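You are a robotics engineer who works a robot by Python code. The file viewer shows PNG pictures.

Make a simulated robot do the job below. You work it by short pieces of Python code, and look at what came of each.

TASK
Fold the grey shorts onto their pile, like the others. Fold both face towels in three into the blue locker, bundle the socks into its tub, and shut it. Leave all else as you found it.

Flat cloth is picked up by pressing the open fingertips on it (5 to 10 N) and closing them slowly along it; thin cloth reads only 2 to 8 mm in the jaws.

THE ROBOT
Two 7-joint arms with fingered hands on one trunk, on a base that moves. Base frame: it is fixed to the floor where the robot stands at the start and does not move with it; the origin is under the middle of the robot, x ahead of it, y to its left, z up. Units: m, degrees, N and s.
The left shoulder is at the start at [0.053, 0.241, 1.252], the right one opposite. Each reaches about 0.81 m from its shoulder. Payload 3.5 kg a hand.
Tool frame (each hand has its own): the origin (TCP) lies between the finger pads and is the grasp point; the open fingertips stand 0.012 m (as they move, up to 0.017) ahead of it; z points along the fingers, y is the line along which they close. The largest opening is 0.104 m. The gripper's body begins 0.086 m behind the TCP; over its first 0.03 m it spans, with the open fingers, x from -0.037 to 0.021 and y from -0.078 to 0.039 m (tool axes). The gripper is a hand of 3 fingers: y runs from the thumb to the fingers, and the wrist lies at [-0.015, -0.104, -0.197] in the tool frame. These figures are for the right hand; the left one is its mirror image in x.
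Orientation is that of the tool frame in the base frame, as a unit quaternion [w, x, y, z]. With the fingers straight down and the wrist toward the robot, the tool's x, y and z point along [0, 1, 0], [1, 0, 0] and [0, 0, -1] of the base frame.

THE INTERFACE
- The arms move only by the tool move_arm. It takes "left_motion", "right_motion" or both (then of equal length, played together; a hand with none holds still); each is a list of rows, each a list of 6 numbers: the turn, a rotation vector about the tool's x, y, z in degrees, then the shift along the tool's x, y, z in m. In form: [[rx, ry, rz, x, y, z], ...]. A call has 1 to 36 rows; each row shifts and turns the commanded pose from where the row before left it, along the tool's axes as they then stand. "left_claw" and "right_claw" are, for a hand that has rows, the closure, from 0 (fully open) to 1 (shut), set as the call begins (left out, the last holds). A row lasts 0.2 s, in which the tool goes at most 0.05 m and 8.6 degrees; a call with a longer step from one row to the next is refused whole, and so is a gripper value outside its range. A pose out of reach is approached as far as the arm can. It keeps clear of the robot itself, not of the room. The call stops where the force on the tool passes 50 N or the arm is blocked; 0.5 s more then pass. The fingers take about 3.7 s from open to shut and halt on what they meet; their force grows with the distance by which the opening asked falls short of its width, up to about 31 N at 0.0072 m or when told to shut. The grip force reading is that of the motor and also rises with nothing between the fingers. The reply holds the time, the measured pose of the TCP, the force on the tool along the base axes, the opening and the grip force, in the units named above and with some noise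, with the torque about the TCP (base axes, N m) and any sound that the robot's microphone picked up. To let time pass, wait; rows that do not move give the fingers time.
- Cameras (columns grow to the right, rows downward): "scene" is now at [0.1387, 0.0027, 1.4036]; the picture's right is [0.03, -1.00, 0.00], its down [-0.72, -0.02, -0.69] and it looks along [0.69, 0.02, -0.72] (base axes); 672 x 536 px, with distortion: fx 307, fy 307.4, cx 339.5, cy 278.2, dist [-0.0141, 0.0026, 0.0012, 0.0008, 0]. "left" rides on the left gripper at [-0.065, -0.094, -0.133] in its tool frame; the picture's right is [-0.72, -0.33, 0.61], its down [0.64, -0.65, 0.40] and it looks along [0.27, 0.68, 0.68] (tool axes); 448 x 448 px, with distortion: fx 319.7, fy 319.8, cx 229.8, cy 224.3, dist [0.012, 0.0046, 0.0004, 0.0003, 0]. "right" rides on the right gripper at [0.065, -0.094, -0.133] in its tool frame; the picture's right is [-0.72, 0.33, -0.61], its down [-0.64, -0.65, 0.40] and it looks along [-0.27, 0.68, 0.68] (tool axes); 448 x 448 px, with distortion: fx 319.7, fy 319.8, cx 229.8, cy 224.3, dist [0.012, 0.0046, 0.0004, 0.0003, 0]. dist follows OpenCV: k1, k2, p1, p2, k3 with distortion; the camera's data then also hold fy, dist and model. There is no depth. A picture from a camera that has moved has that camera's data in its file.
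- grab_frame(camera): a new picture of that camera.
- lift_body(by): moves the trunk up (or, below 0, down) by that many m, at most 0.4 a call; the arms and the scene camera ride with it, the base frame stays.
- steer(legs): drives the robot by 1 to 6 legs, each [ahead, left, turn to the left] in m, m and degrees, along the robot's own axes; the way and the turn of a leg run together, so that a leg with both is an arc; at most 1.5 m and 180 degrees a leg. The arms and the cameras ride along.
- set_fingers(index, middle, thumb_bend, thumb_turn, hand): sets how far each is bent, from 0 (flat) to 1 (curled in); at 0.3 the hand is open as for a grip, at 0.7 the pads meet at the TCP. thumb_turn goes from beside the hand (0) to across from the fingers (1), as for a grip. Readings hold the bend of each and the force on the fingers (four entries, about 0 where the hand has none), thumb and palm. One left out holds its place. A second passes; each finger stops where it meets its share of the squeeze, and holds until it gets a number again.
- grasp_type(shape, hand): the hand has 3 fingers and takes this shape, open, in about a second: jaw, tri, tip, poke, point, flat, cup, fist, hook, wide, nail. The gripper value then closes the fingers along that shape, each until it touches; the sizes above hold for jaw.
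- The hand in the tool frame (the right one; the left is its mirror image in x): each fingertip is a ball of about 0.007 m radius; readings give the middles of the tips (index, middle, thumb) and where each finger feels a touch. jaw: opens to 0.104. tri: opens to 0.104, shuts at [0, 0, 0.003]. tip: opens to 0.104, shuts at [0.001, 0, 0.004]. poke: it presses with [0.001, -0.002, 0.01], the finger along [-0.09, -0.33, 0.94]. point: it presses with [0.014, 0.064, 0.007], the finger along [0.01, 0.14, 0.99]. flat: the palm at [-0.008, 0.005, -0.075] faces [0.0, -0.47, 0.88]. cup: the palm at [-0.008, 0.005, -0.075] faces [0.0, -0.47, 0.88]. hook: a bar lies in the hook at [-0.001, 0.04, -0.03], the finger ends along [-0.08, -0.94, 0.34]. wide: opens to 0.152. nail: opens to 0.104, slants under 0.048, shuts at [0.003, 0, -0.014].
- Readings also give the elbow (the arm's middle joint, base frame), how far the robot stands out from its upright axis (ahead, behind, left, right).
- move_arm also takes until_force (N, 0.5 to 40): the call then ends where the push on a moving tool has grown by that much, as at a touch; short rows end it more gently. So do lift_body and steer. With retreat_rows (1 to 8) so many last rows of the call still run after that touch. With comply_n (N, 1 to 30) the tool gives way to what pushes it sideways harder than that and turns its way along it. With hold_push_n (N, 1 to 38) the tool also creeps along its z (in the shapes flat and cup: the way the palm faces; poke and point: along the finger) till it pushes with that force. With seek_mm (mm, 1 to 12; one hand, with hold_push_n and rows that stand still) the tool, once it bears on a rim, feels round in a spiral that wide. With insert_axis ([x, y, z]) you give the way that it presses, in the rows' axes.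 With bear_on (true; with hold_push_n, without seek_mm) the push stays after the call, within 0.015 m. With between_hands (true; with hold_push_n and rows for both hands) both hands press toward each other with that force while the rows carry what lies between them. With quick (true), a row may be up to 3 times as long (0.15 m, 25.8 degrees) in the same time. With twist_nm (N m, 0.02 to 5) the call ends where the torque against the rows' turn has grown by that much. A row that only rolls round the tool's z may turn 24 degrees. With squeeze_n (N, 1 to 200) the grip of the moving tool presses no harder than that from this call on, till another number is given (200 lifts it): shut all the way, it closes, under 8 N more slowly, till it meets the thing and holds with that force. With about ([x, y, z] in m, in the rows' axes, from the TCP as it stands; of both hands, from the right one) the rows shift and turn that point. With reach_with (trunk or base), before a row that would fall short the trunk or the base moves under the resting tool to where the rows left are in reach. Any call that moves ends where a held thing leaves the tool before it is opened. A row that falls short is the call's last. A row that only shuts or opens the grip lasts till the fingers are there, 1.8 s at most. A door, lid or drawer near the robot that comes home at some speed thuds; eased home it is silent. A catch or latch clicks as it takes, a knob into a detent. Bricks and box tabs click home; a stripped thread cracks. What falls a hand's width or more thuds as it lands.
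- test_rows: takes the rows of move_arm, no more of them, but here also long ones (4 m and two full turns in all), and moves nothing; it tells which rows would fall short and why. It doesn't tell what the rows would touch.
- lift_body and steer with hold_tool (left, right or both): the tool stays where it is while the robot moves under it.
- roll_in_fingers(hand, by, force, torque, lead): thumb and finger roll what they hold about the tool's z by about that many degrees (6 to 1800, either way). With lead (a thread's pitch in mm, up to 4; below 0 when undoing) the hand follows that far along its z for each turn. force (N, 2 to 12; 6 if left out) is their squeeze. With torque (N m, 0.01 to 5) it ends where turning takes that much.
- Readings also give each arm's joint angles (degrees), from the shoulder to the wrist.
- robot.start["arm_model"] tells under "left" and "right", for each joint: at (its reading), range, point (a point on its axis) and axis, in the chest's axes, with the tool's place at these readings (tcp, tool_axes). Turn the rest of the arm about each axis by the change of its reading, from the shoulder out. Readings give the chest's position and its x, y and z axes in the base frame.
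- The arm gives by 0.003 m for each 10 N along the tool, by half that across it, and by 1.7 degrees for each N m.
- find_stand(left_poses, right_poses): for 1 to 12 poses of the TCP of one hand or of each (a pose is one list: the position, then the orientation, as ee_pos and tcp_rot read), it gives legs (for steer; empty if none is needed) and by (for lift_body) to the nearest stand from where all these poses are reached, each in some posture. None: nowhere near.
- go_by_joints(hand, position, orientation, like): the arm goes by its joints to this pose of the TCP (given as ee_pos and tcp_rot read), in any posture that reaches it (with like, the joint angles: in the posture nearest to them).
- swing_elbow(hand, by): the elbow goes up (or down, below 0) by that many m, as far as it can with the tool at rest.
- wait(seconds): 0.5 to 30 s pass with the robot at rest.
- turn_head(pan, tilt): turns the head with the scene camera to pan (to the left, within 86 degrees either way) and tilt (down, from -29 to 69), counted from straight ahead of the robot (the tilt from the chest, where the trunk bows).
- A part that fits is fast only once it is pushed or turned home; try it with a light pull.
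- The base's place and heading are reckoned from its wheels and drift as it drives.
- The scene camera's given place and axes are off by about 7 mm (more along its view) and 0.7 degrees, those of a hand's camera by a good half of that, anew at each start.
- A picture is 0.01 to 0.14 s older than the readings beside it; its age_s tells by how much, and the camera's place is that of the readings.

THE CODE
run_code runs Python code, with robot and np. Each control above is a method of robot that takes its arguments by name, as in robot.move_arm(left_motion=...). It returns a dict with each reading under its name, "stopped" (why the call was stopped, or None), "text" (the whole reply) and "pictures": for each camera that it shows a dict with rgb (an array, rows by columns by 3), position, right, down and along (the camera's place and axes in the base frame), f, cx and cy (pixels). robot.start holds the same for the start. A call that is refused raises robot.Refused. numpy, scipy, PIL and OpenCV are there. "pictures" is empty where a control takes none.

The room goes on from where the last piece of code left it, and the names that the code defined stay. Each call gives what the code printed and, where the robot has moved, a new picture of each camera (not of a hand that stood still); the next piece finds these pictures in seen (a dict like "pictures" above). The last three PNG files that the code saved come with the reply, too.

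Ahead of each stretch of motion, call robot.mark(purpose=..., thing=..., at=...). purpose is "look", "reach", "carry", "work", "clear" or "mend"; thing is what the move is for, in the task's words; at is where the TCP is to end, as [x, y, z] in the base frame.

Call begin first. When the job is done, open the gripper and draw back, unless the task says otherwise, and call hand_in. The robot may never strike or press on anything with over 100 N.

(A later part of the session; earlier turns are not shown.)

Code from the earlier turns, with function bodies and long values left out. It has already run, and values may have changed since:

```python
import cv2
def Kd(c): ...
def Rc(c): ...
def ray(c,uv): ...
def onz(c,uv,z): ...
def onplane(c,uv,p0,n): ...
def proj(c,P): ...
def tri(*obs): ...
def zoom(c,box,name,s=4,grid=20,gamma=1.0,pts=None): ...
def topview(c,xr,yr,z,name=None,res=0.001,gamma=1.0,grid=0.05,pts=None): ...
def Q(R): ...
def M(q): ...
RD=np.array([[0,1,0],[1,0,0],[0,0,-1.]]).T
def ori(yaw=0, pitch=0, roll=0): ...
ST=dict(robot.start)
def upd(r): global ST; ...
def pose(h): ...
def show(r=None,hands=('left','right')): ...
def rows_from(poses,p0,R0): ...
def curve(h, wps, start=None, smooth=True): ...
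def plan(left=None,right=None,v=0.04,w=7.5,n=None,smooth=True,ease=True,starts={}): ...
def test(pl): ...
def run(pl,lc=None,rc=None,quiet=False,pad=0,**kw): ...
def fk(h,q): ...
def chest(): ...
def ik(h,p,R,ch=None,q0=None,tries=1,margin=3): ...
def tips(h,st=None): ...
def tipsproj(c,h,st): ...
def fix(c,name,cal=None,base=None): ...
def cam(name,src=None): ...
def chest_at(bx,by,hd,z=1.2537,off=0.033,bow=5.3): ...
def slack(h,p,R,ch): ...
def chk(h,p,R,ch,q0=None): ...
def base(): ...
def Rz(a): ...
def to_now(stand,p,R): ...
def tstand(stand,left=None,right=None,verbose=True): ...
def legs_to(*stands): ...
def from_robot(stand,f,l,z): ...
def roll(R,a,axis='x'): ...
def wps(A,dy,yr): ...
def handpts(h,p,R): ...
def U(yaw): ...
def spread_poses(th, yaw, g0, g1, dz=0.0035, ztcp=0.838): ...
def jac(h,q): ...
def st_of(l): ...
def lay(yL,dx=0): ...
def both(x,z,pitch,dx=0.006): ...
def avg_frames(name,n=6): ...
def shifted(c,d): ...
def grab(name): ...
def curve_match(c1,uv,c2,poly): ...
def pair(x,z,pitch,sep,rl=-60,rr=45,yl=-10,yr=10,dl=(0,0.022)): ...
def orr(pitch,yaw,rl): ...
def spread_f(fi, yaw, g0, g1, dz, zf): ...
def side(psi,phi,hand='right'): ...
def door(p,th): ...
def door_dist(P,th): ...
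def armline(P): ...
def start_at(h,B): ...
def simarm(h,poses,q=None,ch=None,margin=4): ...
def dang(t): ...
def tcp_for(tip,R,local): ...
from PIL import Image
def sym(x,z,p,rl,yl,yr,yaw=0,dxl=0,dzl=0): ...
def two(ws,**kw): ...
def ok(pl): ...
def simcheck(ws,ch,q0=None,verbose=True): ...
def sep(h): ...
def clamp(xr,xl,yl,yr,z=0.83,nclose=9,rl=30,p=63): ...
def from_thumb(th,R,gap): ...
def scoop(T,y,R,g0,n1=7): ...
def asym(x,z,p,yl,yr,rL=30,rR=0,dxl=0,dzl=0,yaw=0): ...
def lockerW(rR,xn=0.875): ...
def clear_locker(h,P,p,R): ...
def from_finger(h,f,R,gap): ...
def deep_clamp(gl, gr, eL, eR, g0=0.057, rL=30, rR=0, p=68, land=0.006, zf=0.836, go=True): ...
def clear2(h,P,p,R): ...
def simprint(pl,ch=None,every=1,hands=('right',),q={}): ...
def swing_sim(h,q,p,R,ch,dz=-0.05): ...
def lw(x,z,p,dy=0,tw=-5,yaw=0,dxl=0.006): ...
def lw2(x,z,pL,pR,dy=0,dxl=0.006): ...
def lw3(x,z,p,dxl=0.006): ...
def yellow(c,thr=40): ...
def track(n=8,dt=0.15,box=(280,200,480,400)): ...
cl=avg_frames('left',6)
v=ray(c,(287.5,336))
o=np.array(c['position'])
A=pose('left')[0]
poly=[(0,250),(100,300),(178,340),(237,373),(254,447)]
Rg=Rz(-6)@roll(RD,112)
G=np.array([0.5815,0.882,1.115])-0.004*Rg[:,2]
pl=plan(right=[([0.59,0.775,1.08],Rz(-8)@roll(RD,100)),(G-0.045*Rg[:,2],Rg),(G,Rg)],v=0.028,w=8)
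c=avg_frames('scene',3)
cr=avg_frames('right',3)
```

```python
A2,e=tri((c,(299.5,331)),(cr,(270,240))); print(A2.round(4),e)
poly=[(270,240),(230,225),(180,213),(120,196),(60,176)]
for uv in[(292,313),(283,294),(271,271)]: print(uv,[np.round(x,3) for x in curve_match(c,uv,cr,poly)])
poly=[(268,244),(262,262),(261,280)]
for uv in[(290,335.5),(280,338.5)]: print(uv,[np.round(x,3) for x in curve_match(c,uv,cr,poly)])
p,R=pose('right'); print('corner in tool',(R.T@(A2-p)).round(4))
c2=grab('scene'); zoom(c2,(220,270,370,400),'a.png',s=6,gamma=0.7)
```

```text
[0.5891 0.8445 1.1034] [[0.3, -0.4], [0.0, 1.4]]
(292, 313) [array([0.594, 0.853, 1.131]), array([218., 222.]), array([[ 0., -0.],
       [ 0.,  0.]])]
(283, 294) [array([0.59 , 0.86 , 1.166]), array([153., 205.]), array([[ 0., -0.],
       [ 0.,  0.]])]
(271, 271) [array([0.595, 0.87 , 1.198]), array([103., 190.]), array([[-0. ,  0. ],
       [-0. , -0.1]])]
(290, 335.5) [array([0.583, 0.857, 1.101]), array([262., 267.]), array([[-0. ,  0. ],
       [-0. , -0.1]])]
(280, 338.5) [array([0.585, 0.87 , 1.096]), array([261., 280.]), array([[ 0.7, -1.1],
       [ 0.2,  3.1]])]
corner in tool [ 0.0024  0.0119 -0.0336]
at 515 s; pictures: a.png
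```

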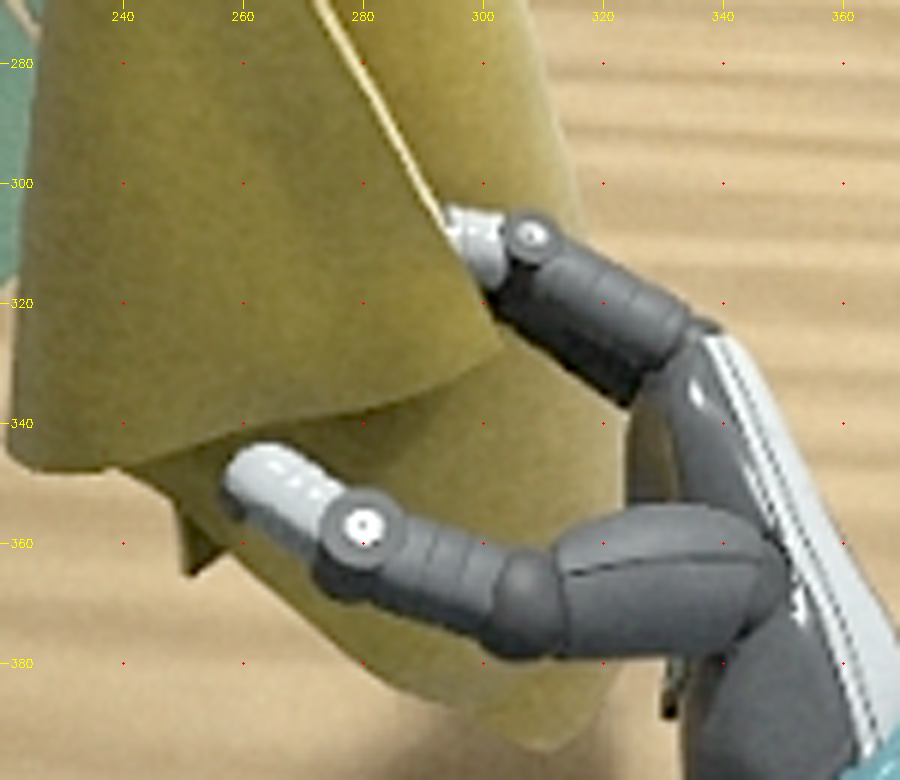

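```python
ims=[]
upd(robot.wait(seconds=3))
for i in range(6):
    upd(robot.wait(seconds=0.5)); f=grab('scene'); ims.append(cv2.resize(f['rgb'][300:360,260:320],None,fx=4,fy=4,interpolation=cv2.INTER_CUBIC))
Image.fromarray((np.hstack(ims)/255.).__pow__(0.7).__mul__(255).astype(np.uint8)).save('a.png')
```

```text
at 522 s; pictures: scene, a.png
```

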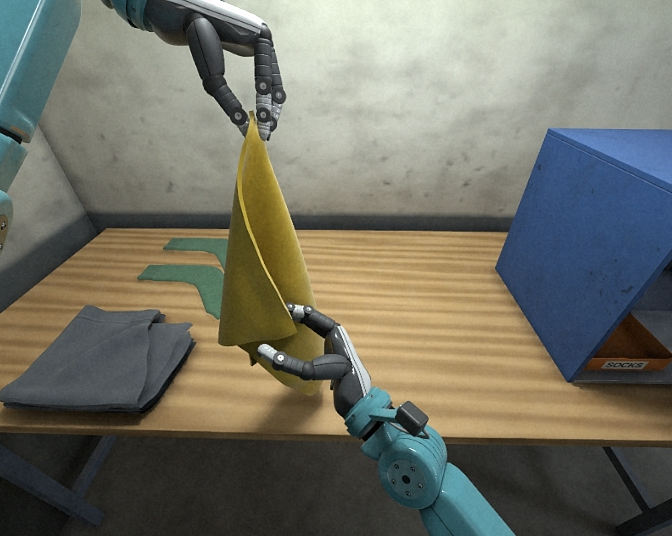

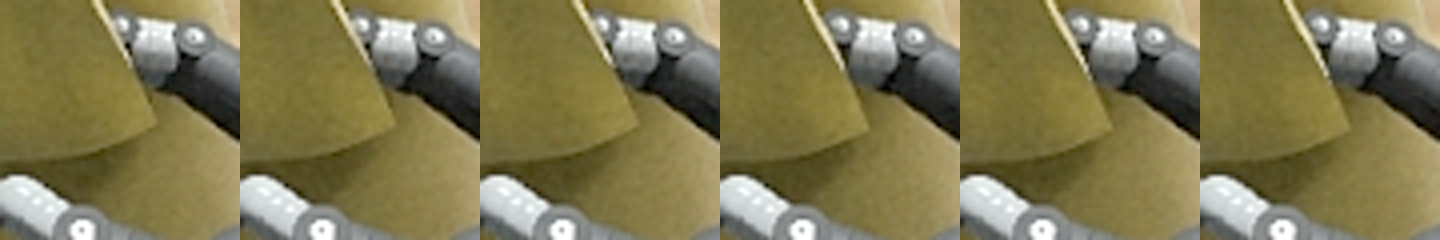

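```python
pl=plan(right=[([0.586,0.8655,1.1125],Rg)],n=3)
run(pl,rc=1,pad=8); print(sep('right'),ST['right_fingertips'])
c=avg_frames('scene',3); cr=avg_frames('right',3)
zoom(cr,(60,150,340,420),'b.png',s=3,gamma=0.7)
print(np.linalg.norm(pose('left')[0]-pose('right')[0]))
```

```text
t 524.2 stopped: None | base [0.1633, 0.8043, -0.8] chest [0.1928, 0.8025, 1.2495] 
  right [0.586, 0.8658, 1.1125] [-0.555, 0.415, 0.373, 0.617] F [1.0, 2.5, 5.2] gap 0.0 grip 31.2 ff [0.0, 0.1, 0.1, 0.0, 0.0, 0.1] q [10.8, 10.5, -38.7, 113.8, 46.9, -4.2, 70.0] elb [0.259, 0.524, 0.951]
  extra {'left_mean force': [0.67, 0.08, -2.39], 'right_mean force': [1.05, 2.47, 5.15], "right joints allow a turn about the tool's z of": [190.0, -360.0], 'stops so far': 2}
[0.0137 0.0125] [[0.0064, 0.0027, 0.0046], [-0.0101, 0.0, 0.0038], [-0.0011, -0.0087, 0.0038]]
0.23188932705064283
at 525 s; pictures: scene, right, b.png
```

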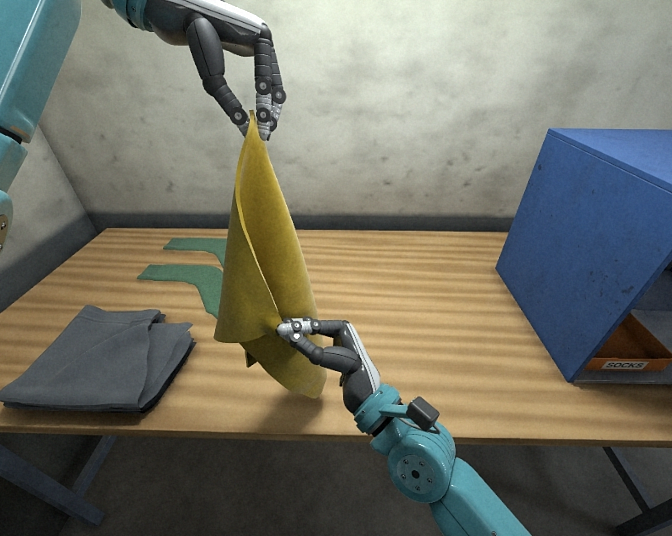

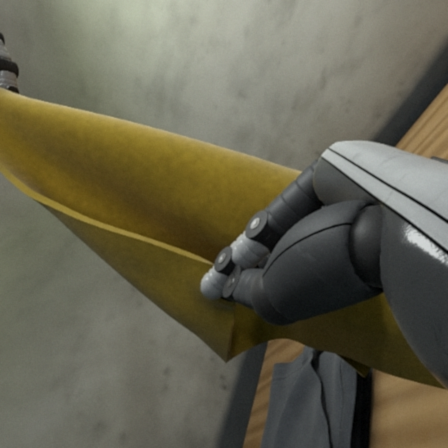

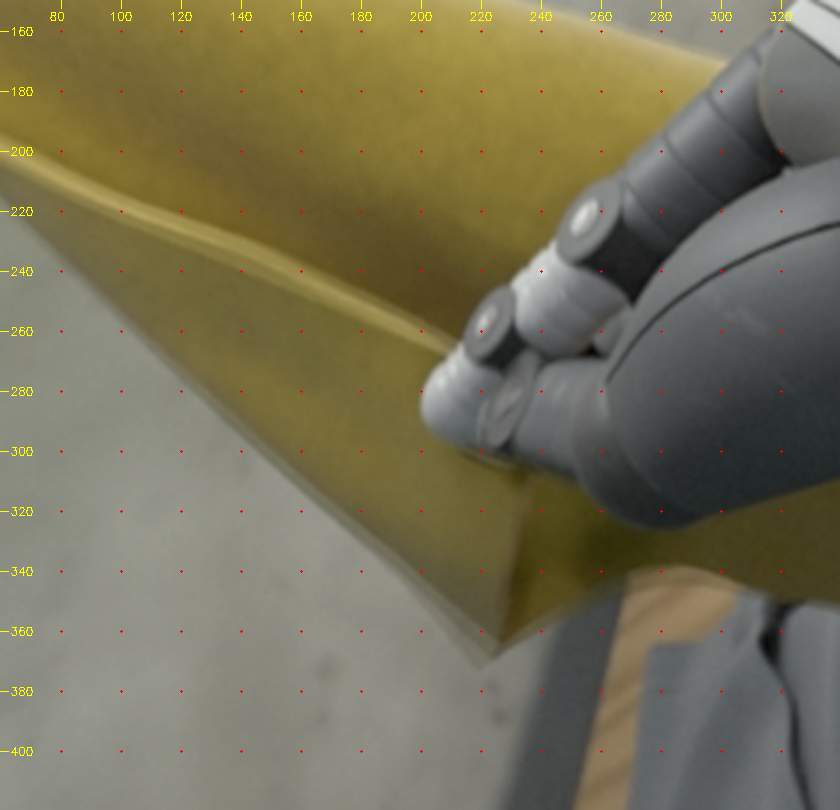

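```python
upd(robot.wait(seconds=1))
c=grab('scene'); cr=grab('right'); cl=grab('left')
zoom(cr,(130,200,330,400),'b.png',s=5,gamma=0.7); zoom(c,(220,270,370,400),'a.png',s=6,gamma=0.7); zoom(cl,(280,280,448,448),'c.png',s=5,gamma=0.7)
print(ST['right_fingertips'],ST['right_grip_force'])
```

```text
[[0.0051, -0.0072, -0.0003], [-0.0119, 0.0061, 0.0069], [-0.0033, 0.0022, 0.0001]] 31.4
at 528 s; pictures: scene, b.png, a.png, c.png
```

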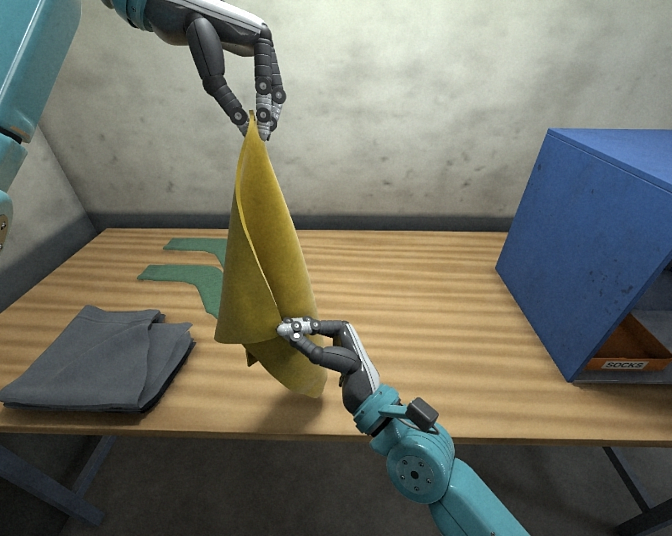

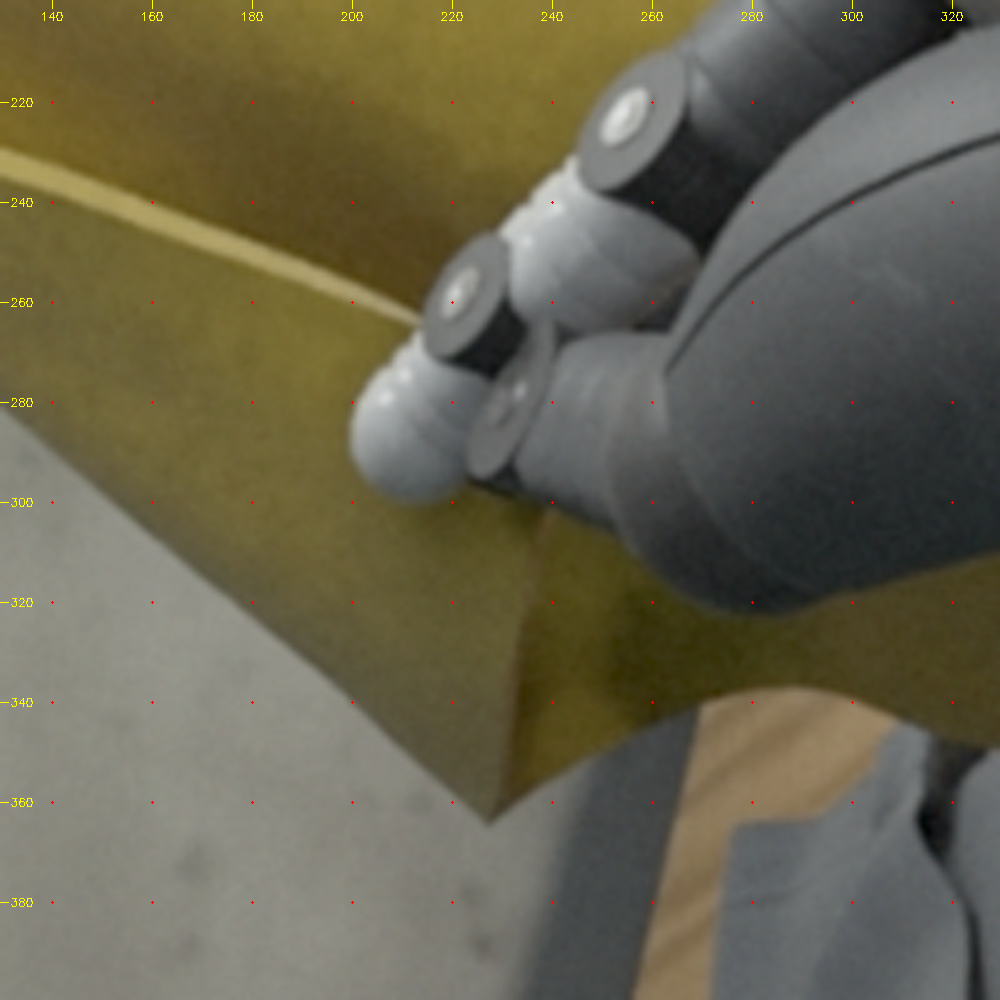

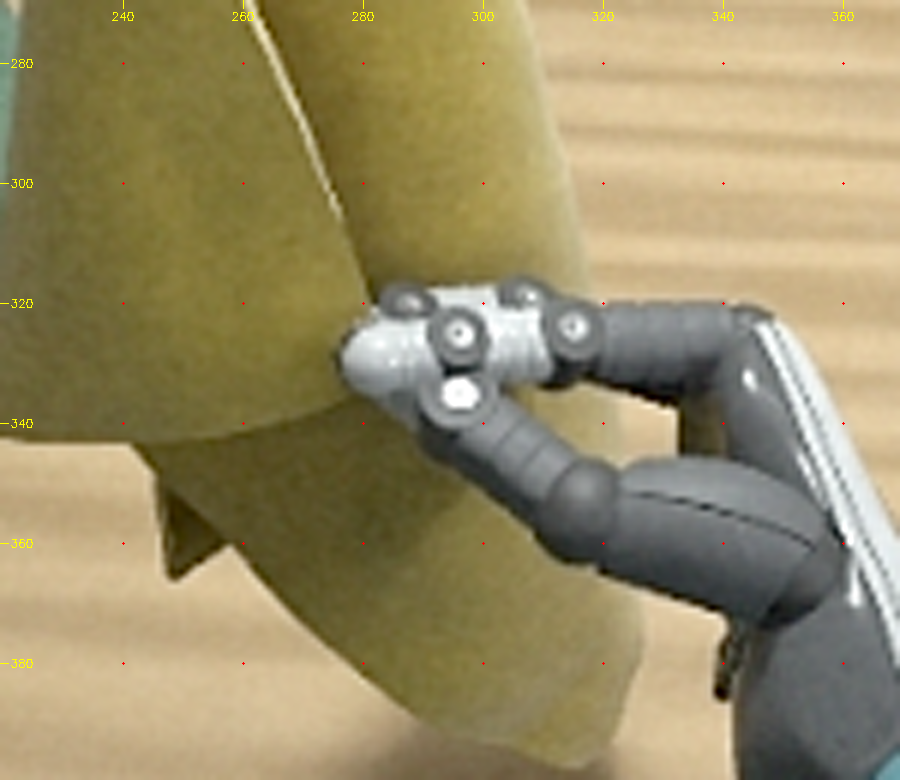

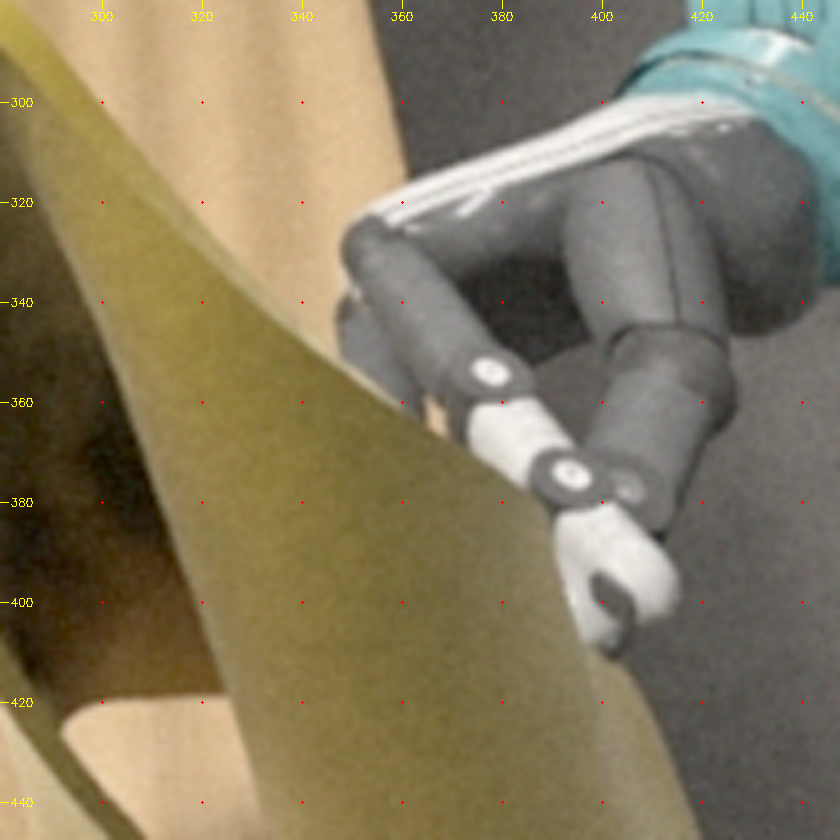

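```python
import inspect
print(pose('left'),pose('right'))
cs=grab('scene'); cr=grab('right'); cl=grab('left')
from PIL import Image
Image.fromarray(cs['rgb']).save('s.png');Image.fromarray(cr['rgb']).save('r.png');Image.fromarray(cl['rgb']).save('l.png')
```

```text
(array([0.6648, 0.8749, 1.3304]), array([[ 0.8883,  0.3436, -0.3046],
       [ 0.2748, -0.9293, -0.247 ],
       [-0.3679,  0.1357, -0.9199]])) (array([0.586 , 0.8657, 1.1125]), array([[-0.0396,  0.9944,  0.0981],
       [-0.3753, -0.1058,  0.9209],
       [ 0.9261, -0.0004,  0.3773]]))
at 528 s; pictures: s.png, r.png, l.png
```

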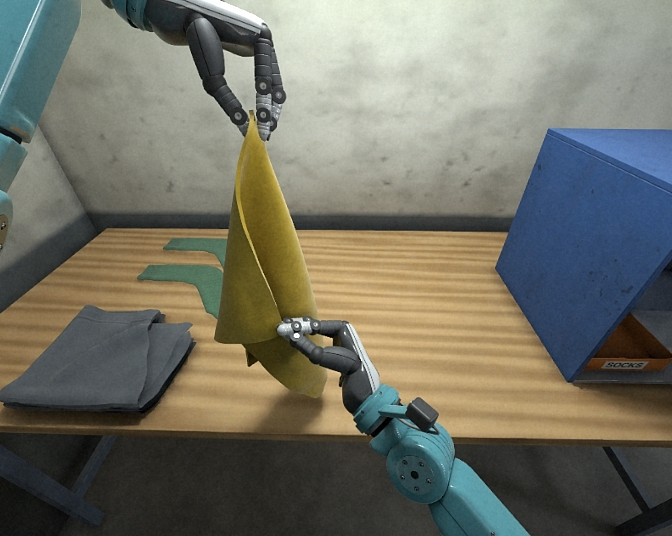

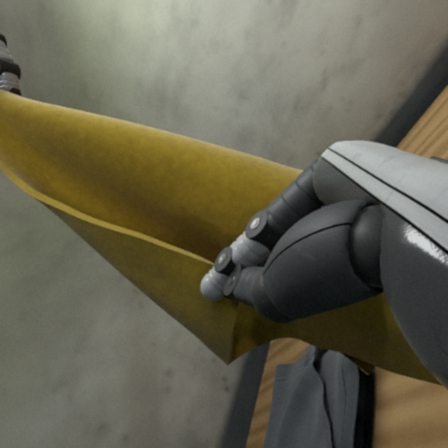

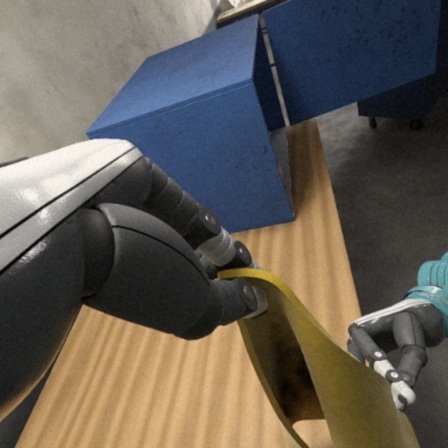

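```python
cs=avg_frames('scene'); cr=avg_frames('right'); cl=avg_frames('left')
T=tips('right'); print(T.round(4), ST['right_fingertips'], ST['right_finger_gap'])
zoom(cs,(200,240,380,420),'s.png',5,gamma=0.7,pts=proj(cs,T))
zoom(cr,(120,180,340,400),'r.png',4,gamma=0.6,pts=proj(cr,T))
zoom(cl,(230,240,448,448),'l.png',4,gamma=0.6,pts=proj(cl,T))
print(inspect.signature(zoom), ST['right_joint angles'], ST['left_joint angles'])
```

```text
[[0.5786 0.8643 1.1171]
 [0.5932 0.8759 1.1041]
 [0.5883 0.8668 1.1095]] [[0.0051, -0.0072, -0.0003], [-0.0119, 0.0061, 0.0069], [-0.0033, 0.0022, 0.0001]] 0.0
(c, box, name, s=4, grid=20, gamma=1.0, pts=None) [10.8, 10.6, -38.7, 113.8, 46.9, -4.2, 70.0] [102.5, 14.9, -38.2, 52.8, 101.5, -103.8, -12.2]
at 528 s; pictures: s.png, r.png, l.png
```

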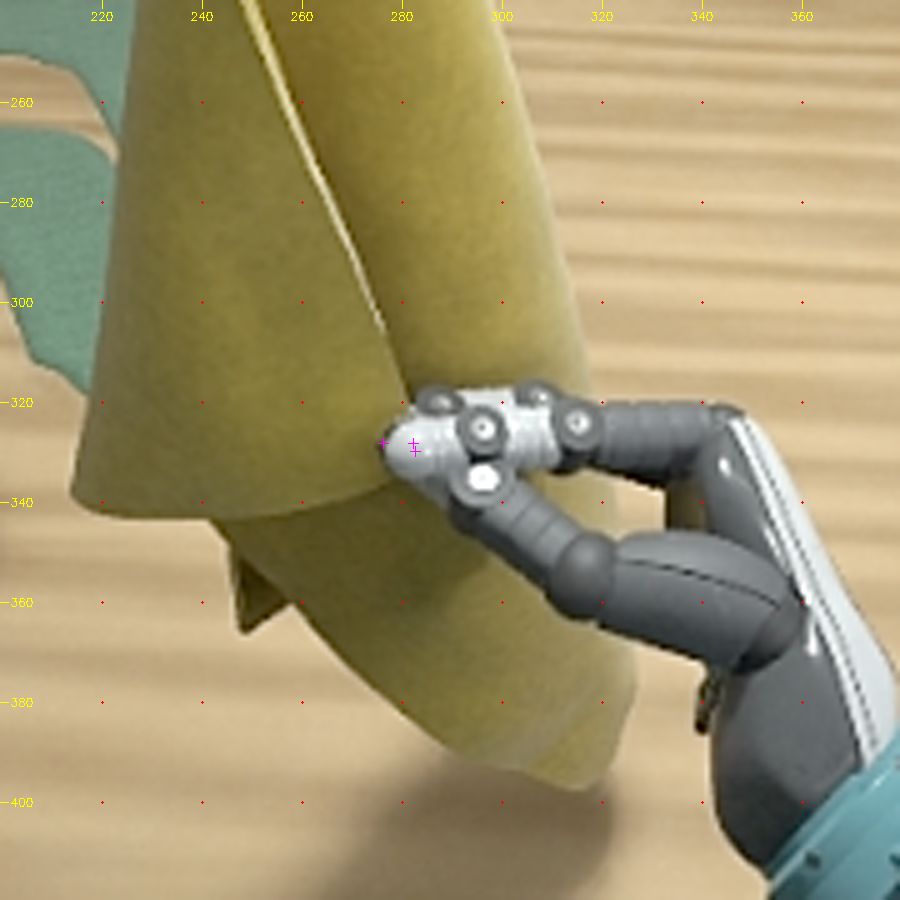

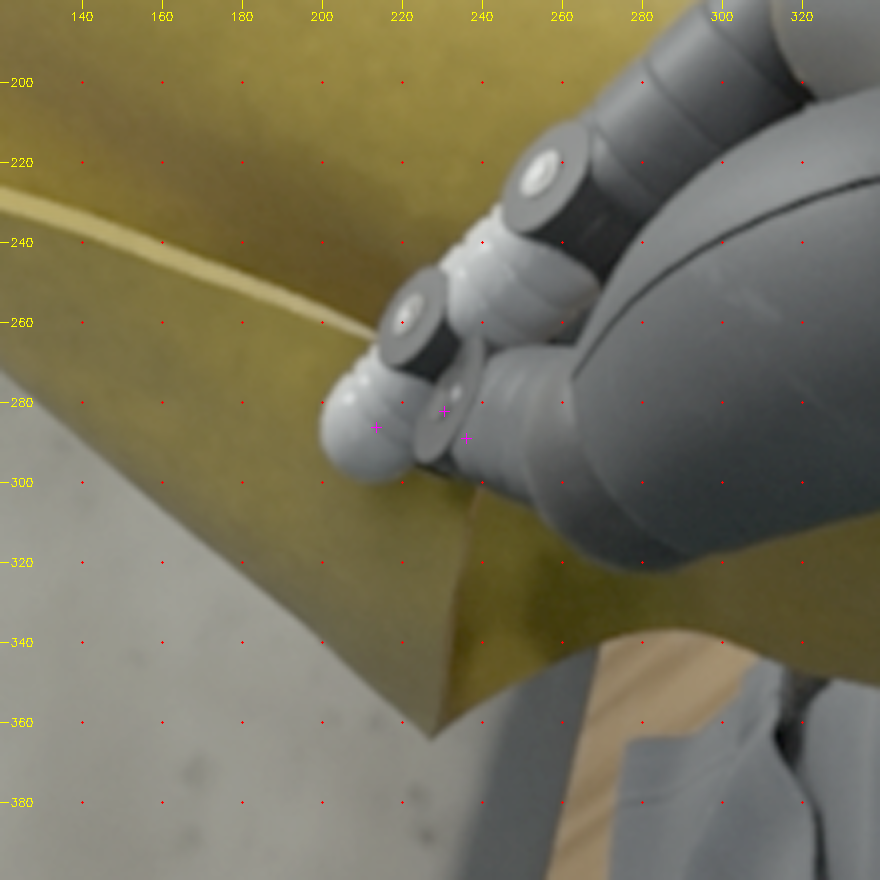

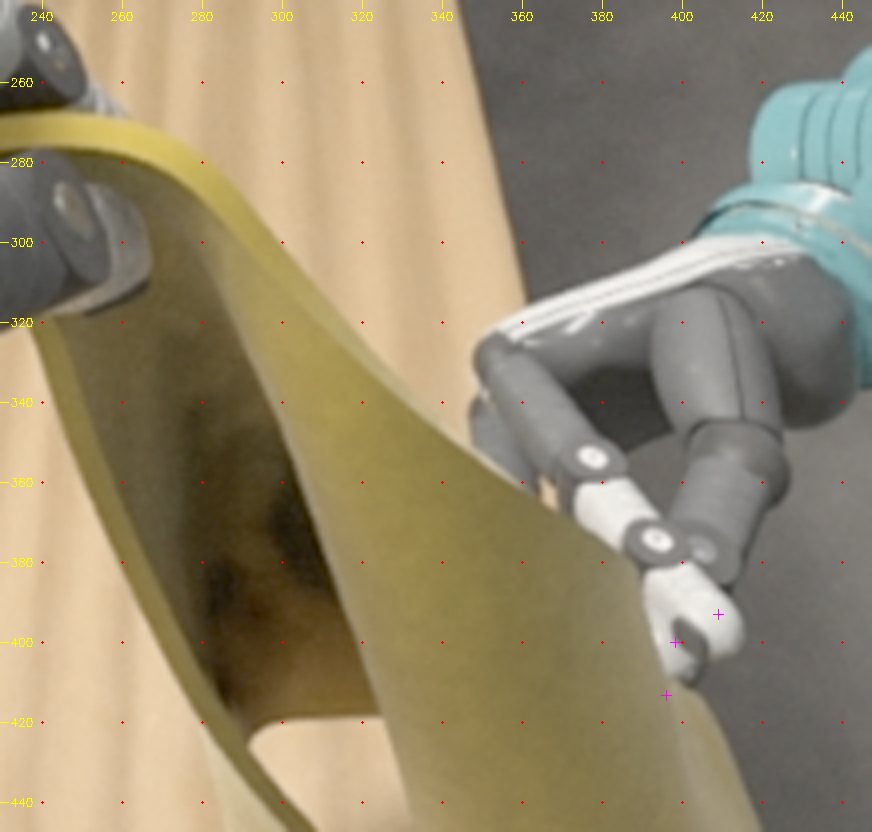

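```python
p,R=pose('right')
tg=p+R@[0,-0.003,-0.045]
robot.mark(purpose='mend',thing='yellow face towel corner',at=tg.tolist())
pl=plan(right=[(tg,R)],v=0.02)
run(pl,rc=0.5,pad=5)
upd(robot.wait(seconds=1.5))
cs=avg_frames('scene'); cr=avg_frames('right'); cl=avg_frames('left')
T=tips('right'); print(T.round(4), ST['right_fingertips'], ST['right_finger_gap'])
zoom(cs,(200,240,380,420),'s.png',5,gamma=0.7,pts=proj(cs,T))
zoom(cr,(100,140,340,400),'r.png',4,gamma=0.6,pts=proj(cr,T))
zoom(cl,(230,240,448,448),'l.png',4,gamma=0.6,pts=proj(cl,T))
```

```text
t 529.8 stopped: None | base [0.1633, 0.8043, -0.8] chest [0.1928, 0.8025, 1.2495] 
  right [0.579, 0.8246, 1.0959] [-0.554, 0.415, 0.374, 0.617] F [1.0, 2.6, 5.8] gap 0.0524 grip 0.1 ff [0.0, 0.0, 0.1, 0.0, 0.0, 0.1] q [11.3, 22.0, -41.2, 115.8, 50.9, 3.6, 73.3] elb [0.259, 0.466, 0.964]
  extra {'left_mean force': [0.79, -0.2, -2.96], 'right_mean force': [1.1, 2.53, 5.7], "right joints allow a turn about the tool's z of": [190.0, -360.0], 'stops so far': 2}
[[0.6126 0.8212 1.1028]
 [0.6128 0.8291 1.0872]
 [0.5455 0.8316 1.0975]] [[0.0063, 0.0338, 0.0028], [-0.0111, 0.0331, 0.0042], [0.0002, -0.0341, 0.0038]] 0.0518
at 534 s; pictures: scene, right, s.png, r.png, l.png
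```

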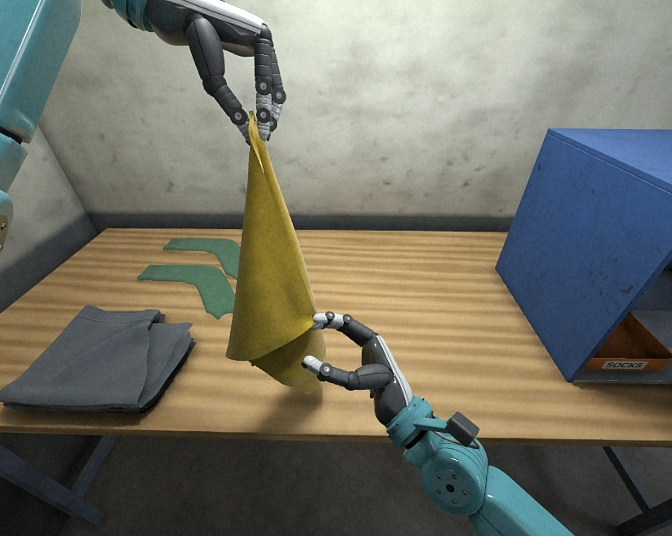

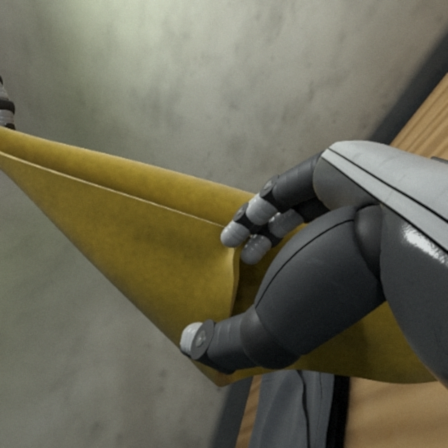

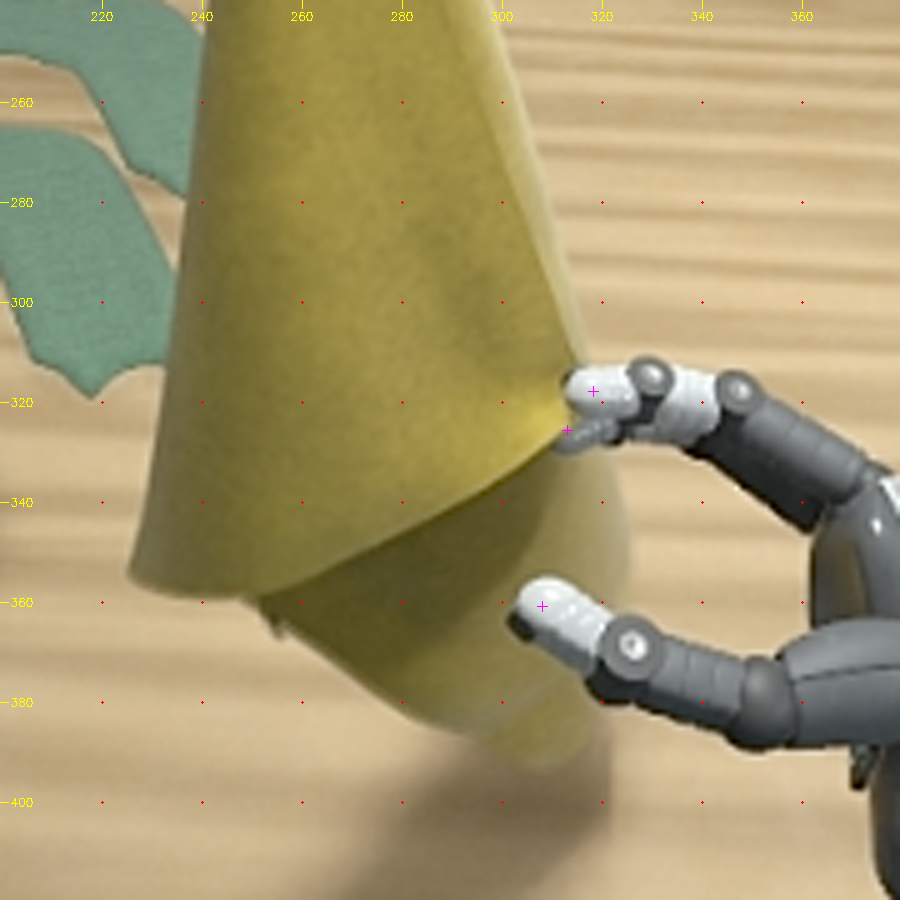

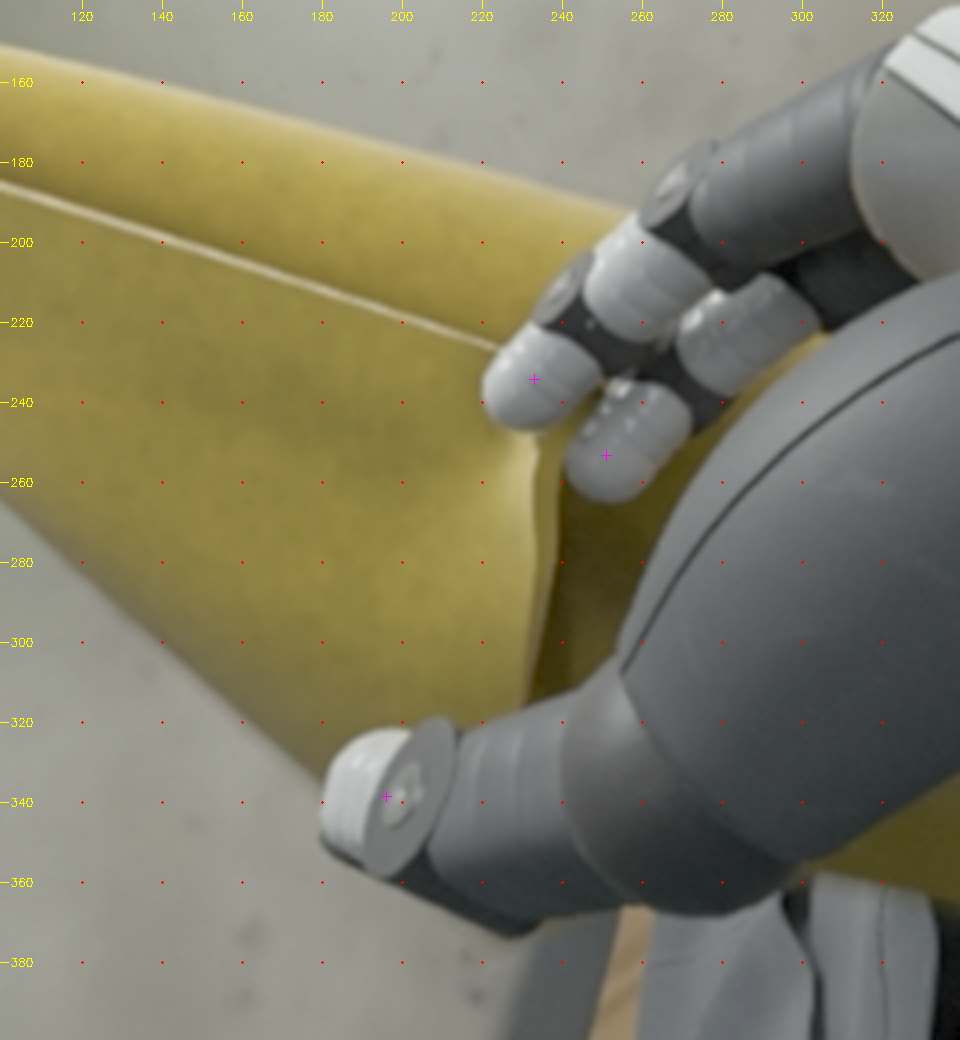

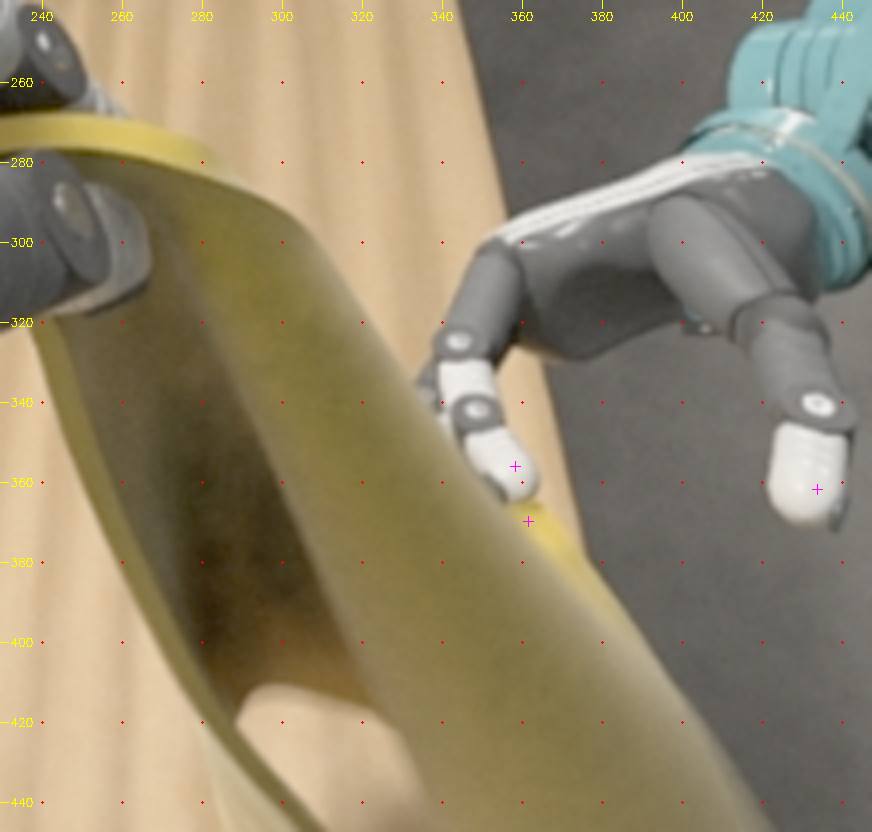

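```python
p,R=pose('right')
tg=p+R@[0,-0.012,-0.03]
robot.mark(purpose='mend',thing='yellow face towel corner',at=tg.tolist())
pl=plan(right=[(tg,R)],v=0.012)
run(pl,pad=2)
upd(robot.wait(seconds=2.0))
cs=avg_frames('scene'); cr=avg_frames('right'); cl=avg_frames('left')
T=tips('right'); print(T.round(4), ST['right_fingertips'], ST['right_finger_gap'])
zoom(cs,(200,240,380,420),'s.png',5,gamma=0.7,pts=proj(cs,T))
zoom(cr,(100,140,340,400),'r.png',4,gamma=0.6,pts=proj(cr,T))
zoom(cl,(230,240,448,448),'l.png',4,gamma=0.6,pts=proj(cl,T))
```

```text
t 535.0 stopped: None | base [0.1633, 0.8043, -0.8] chest [0.1928, 0.8025, 1.2495] 
  right [0.5641, 0.7983, 1.0845] [-0.555, 0.415, 0.373, 0.617] F [1.2, 2.3, 5.3] gap 0.0521 grip 0.0 ff [0.0, 0.0, 0.0, 0.1, 0.0, 0.0] q [9.9, 29.5, -43.0, 117.9, 51.6, 9.4, 75.7] elb [0.25, 0.43, 0.978]
  extra {'left_mean force': [0.82, -0.04, -2.38], 'right_mean force': [1.27, 2.41, 5.35], "right joints allow a turn about the tool's z of": [190.0, -360.0], 'stops so far': 2}
[[0.5979 0.7949 1.0913]
 [0.5981 0.8028 1.0757]
 [0.5308 0.8053 1.086 ]] [[0.0063, 0.0338, 0.0028], [-0.0111, 0.0331, 0.0042], [0.0002, -0.0341, 0.0038]] 0.0521
at 539 s; pictures: scene, right, s.png, r.png, l.png
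```

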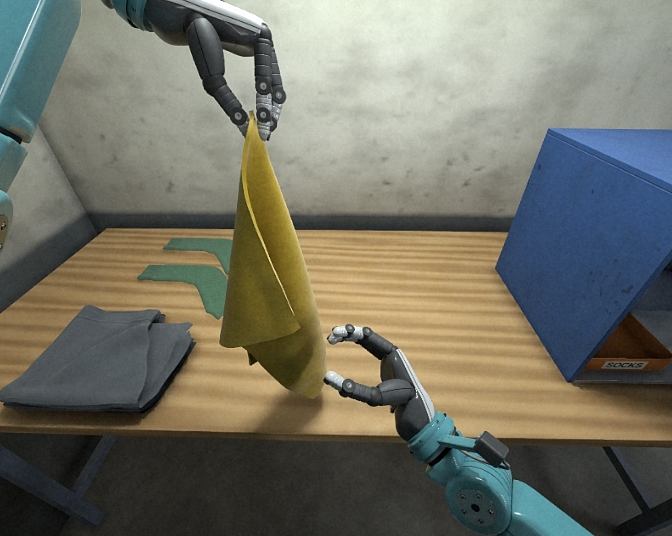

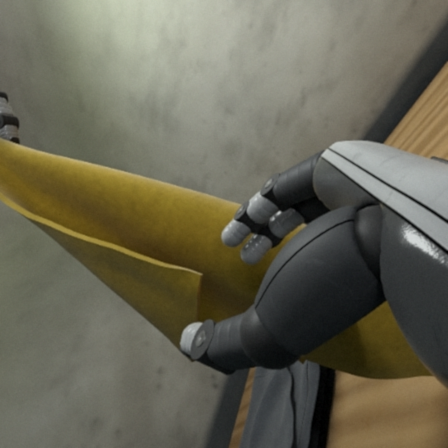

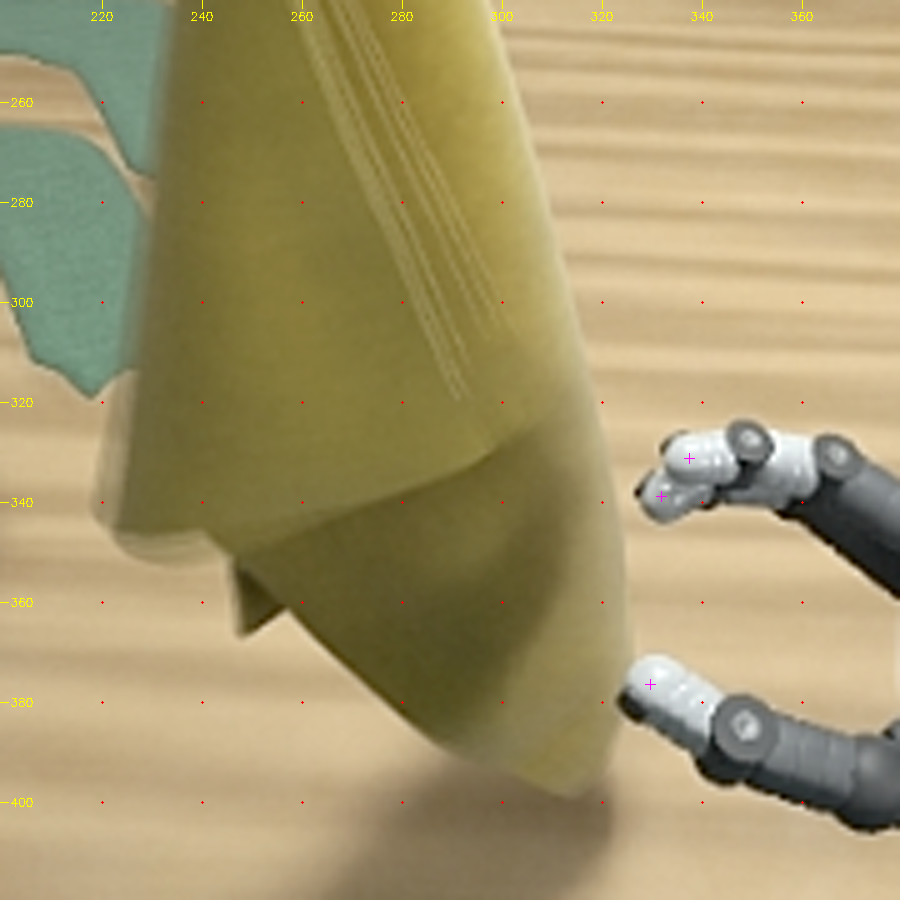

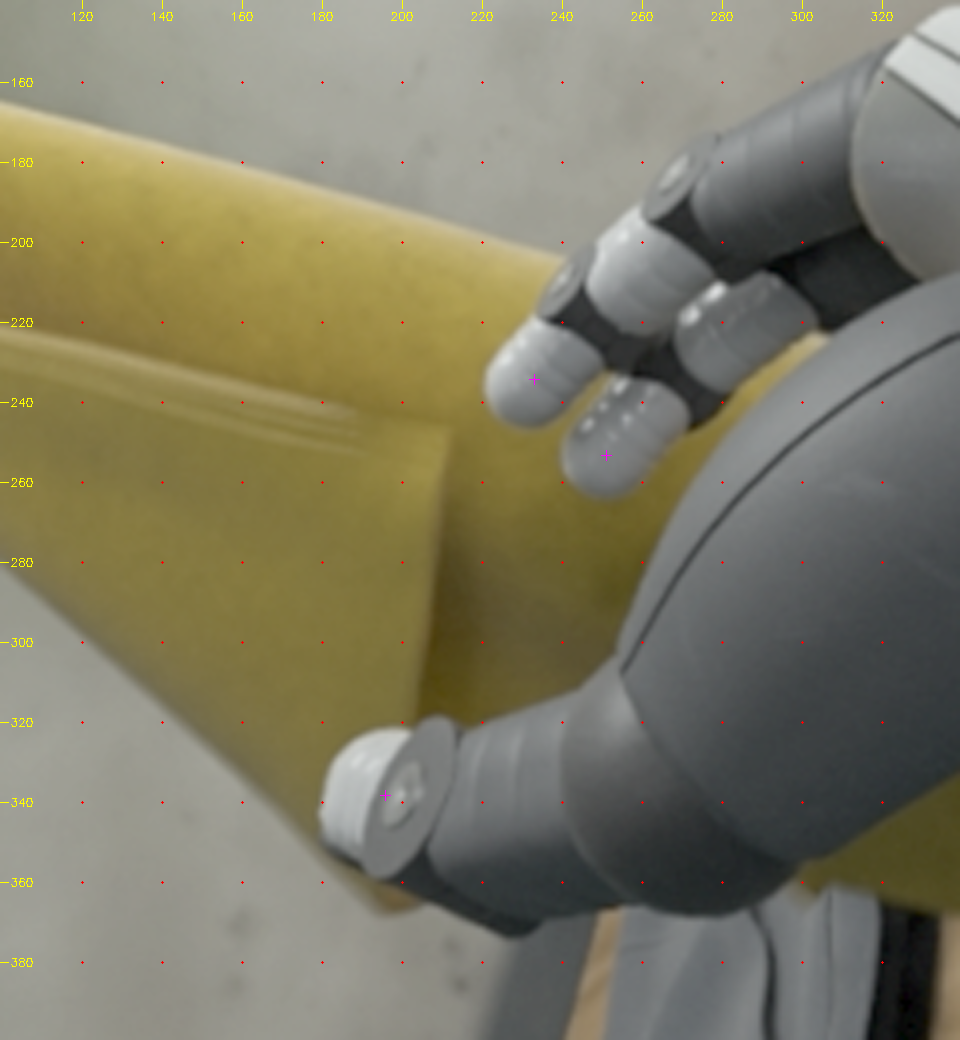

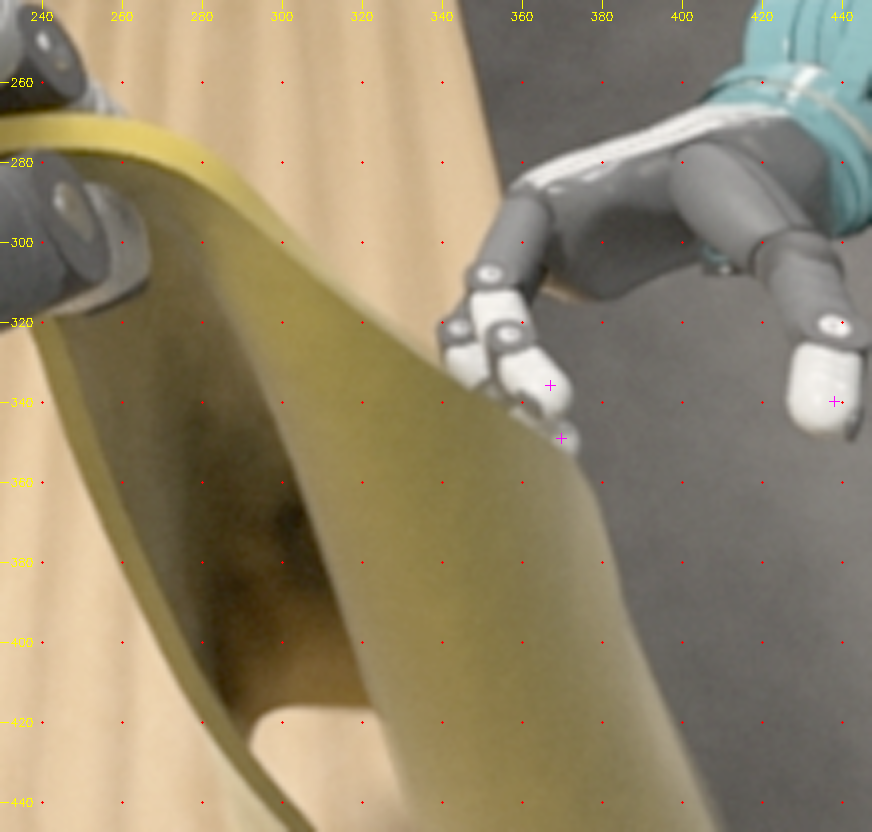

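```python
upd(robot.wait(seconds=8.0))
cs=avg_frames('scene',4); cr=avg_frames('right',4); cl=avg_frames('left',4)
T=tips('right')
zoom(cs,(200,240,380,420),'s.png',5,gamma=0.7,pts=proj(cs,T))
zoom(cr,(60,160,300,400),'r.png',4,gamma=0.6,pts=proj(cr,T))
zoom(cl,(230,240,448,448),'l.png',4,gamma=0.6,pts=proj(cl,T))
```

```text
at 549 s; pictures: scene, s.png, r.png, l.png
```

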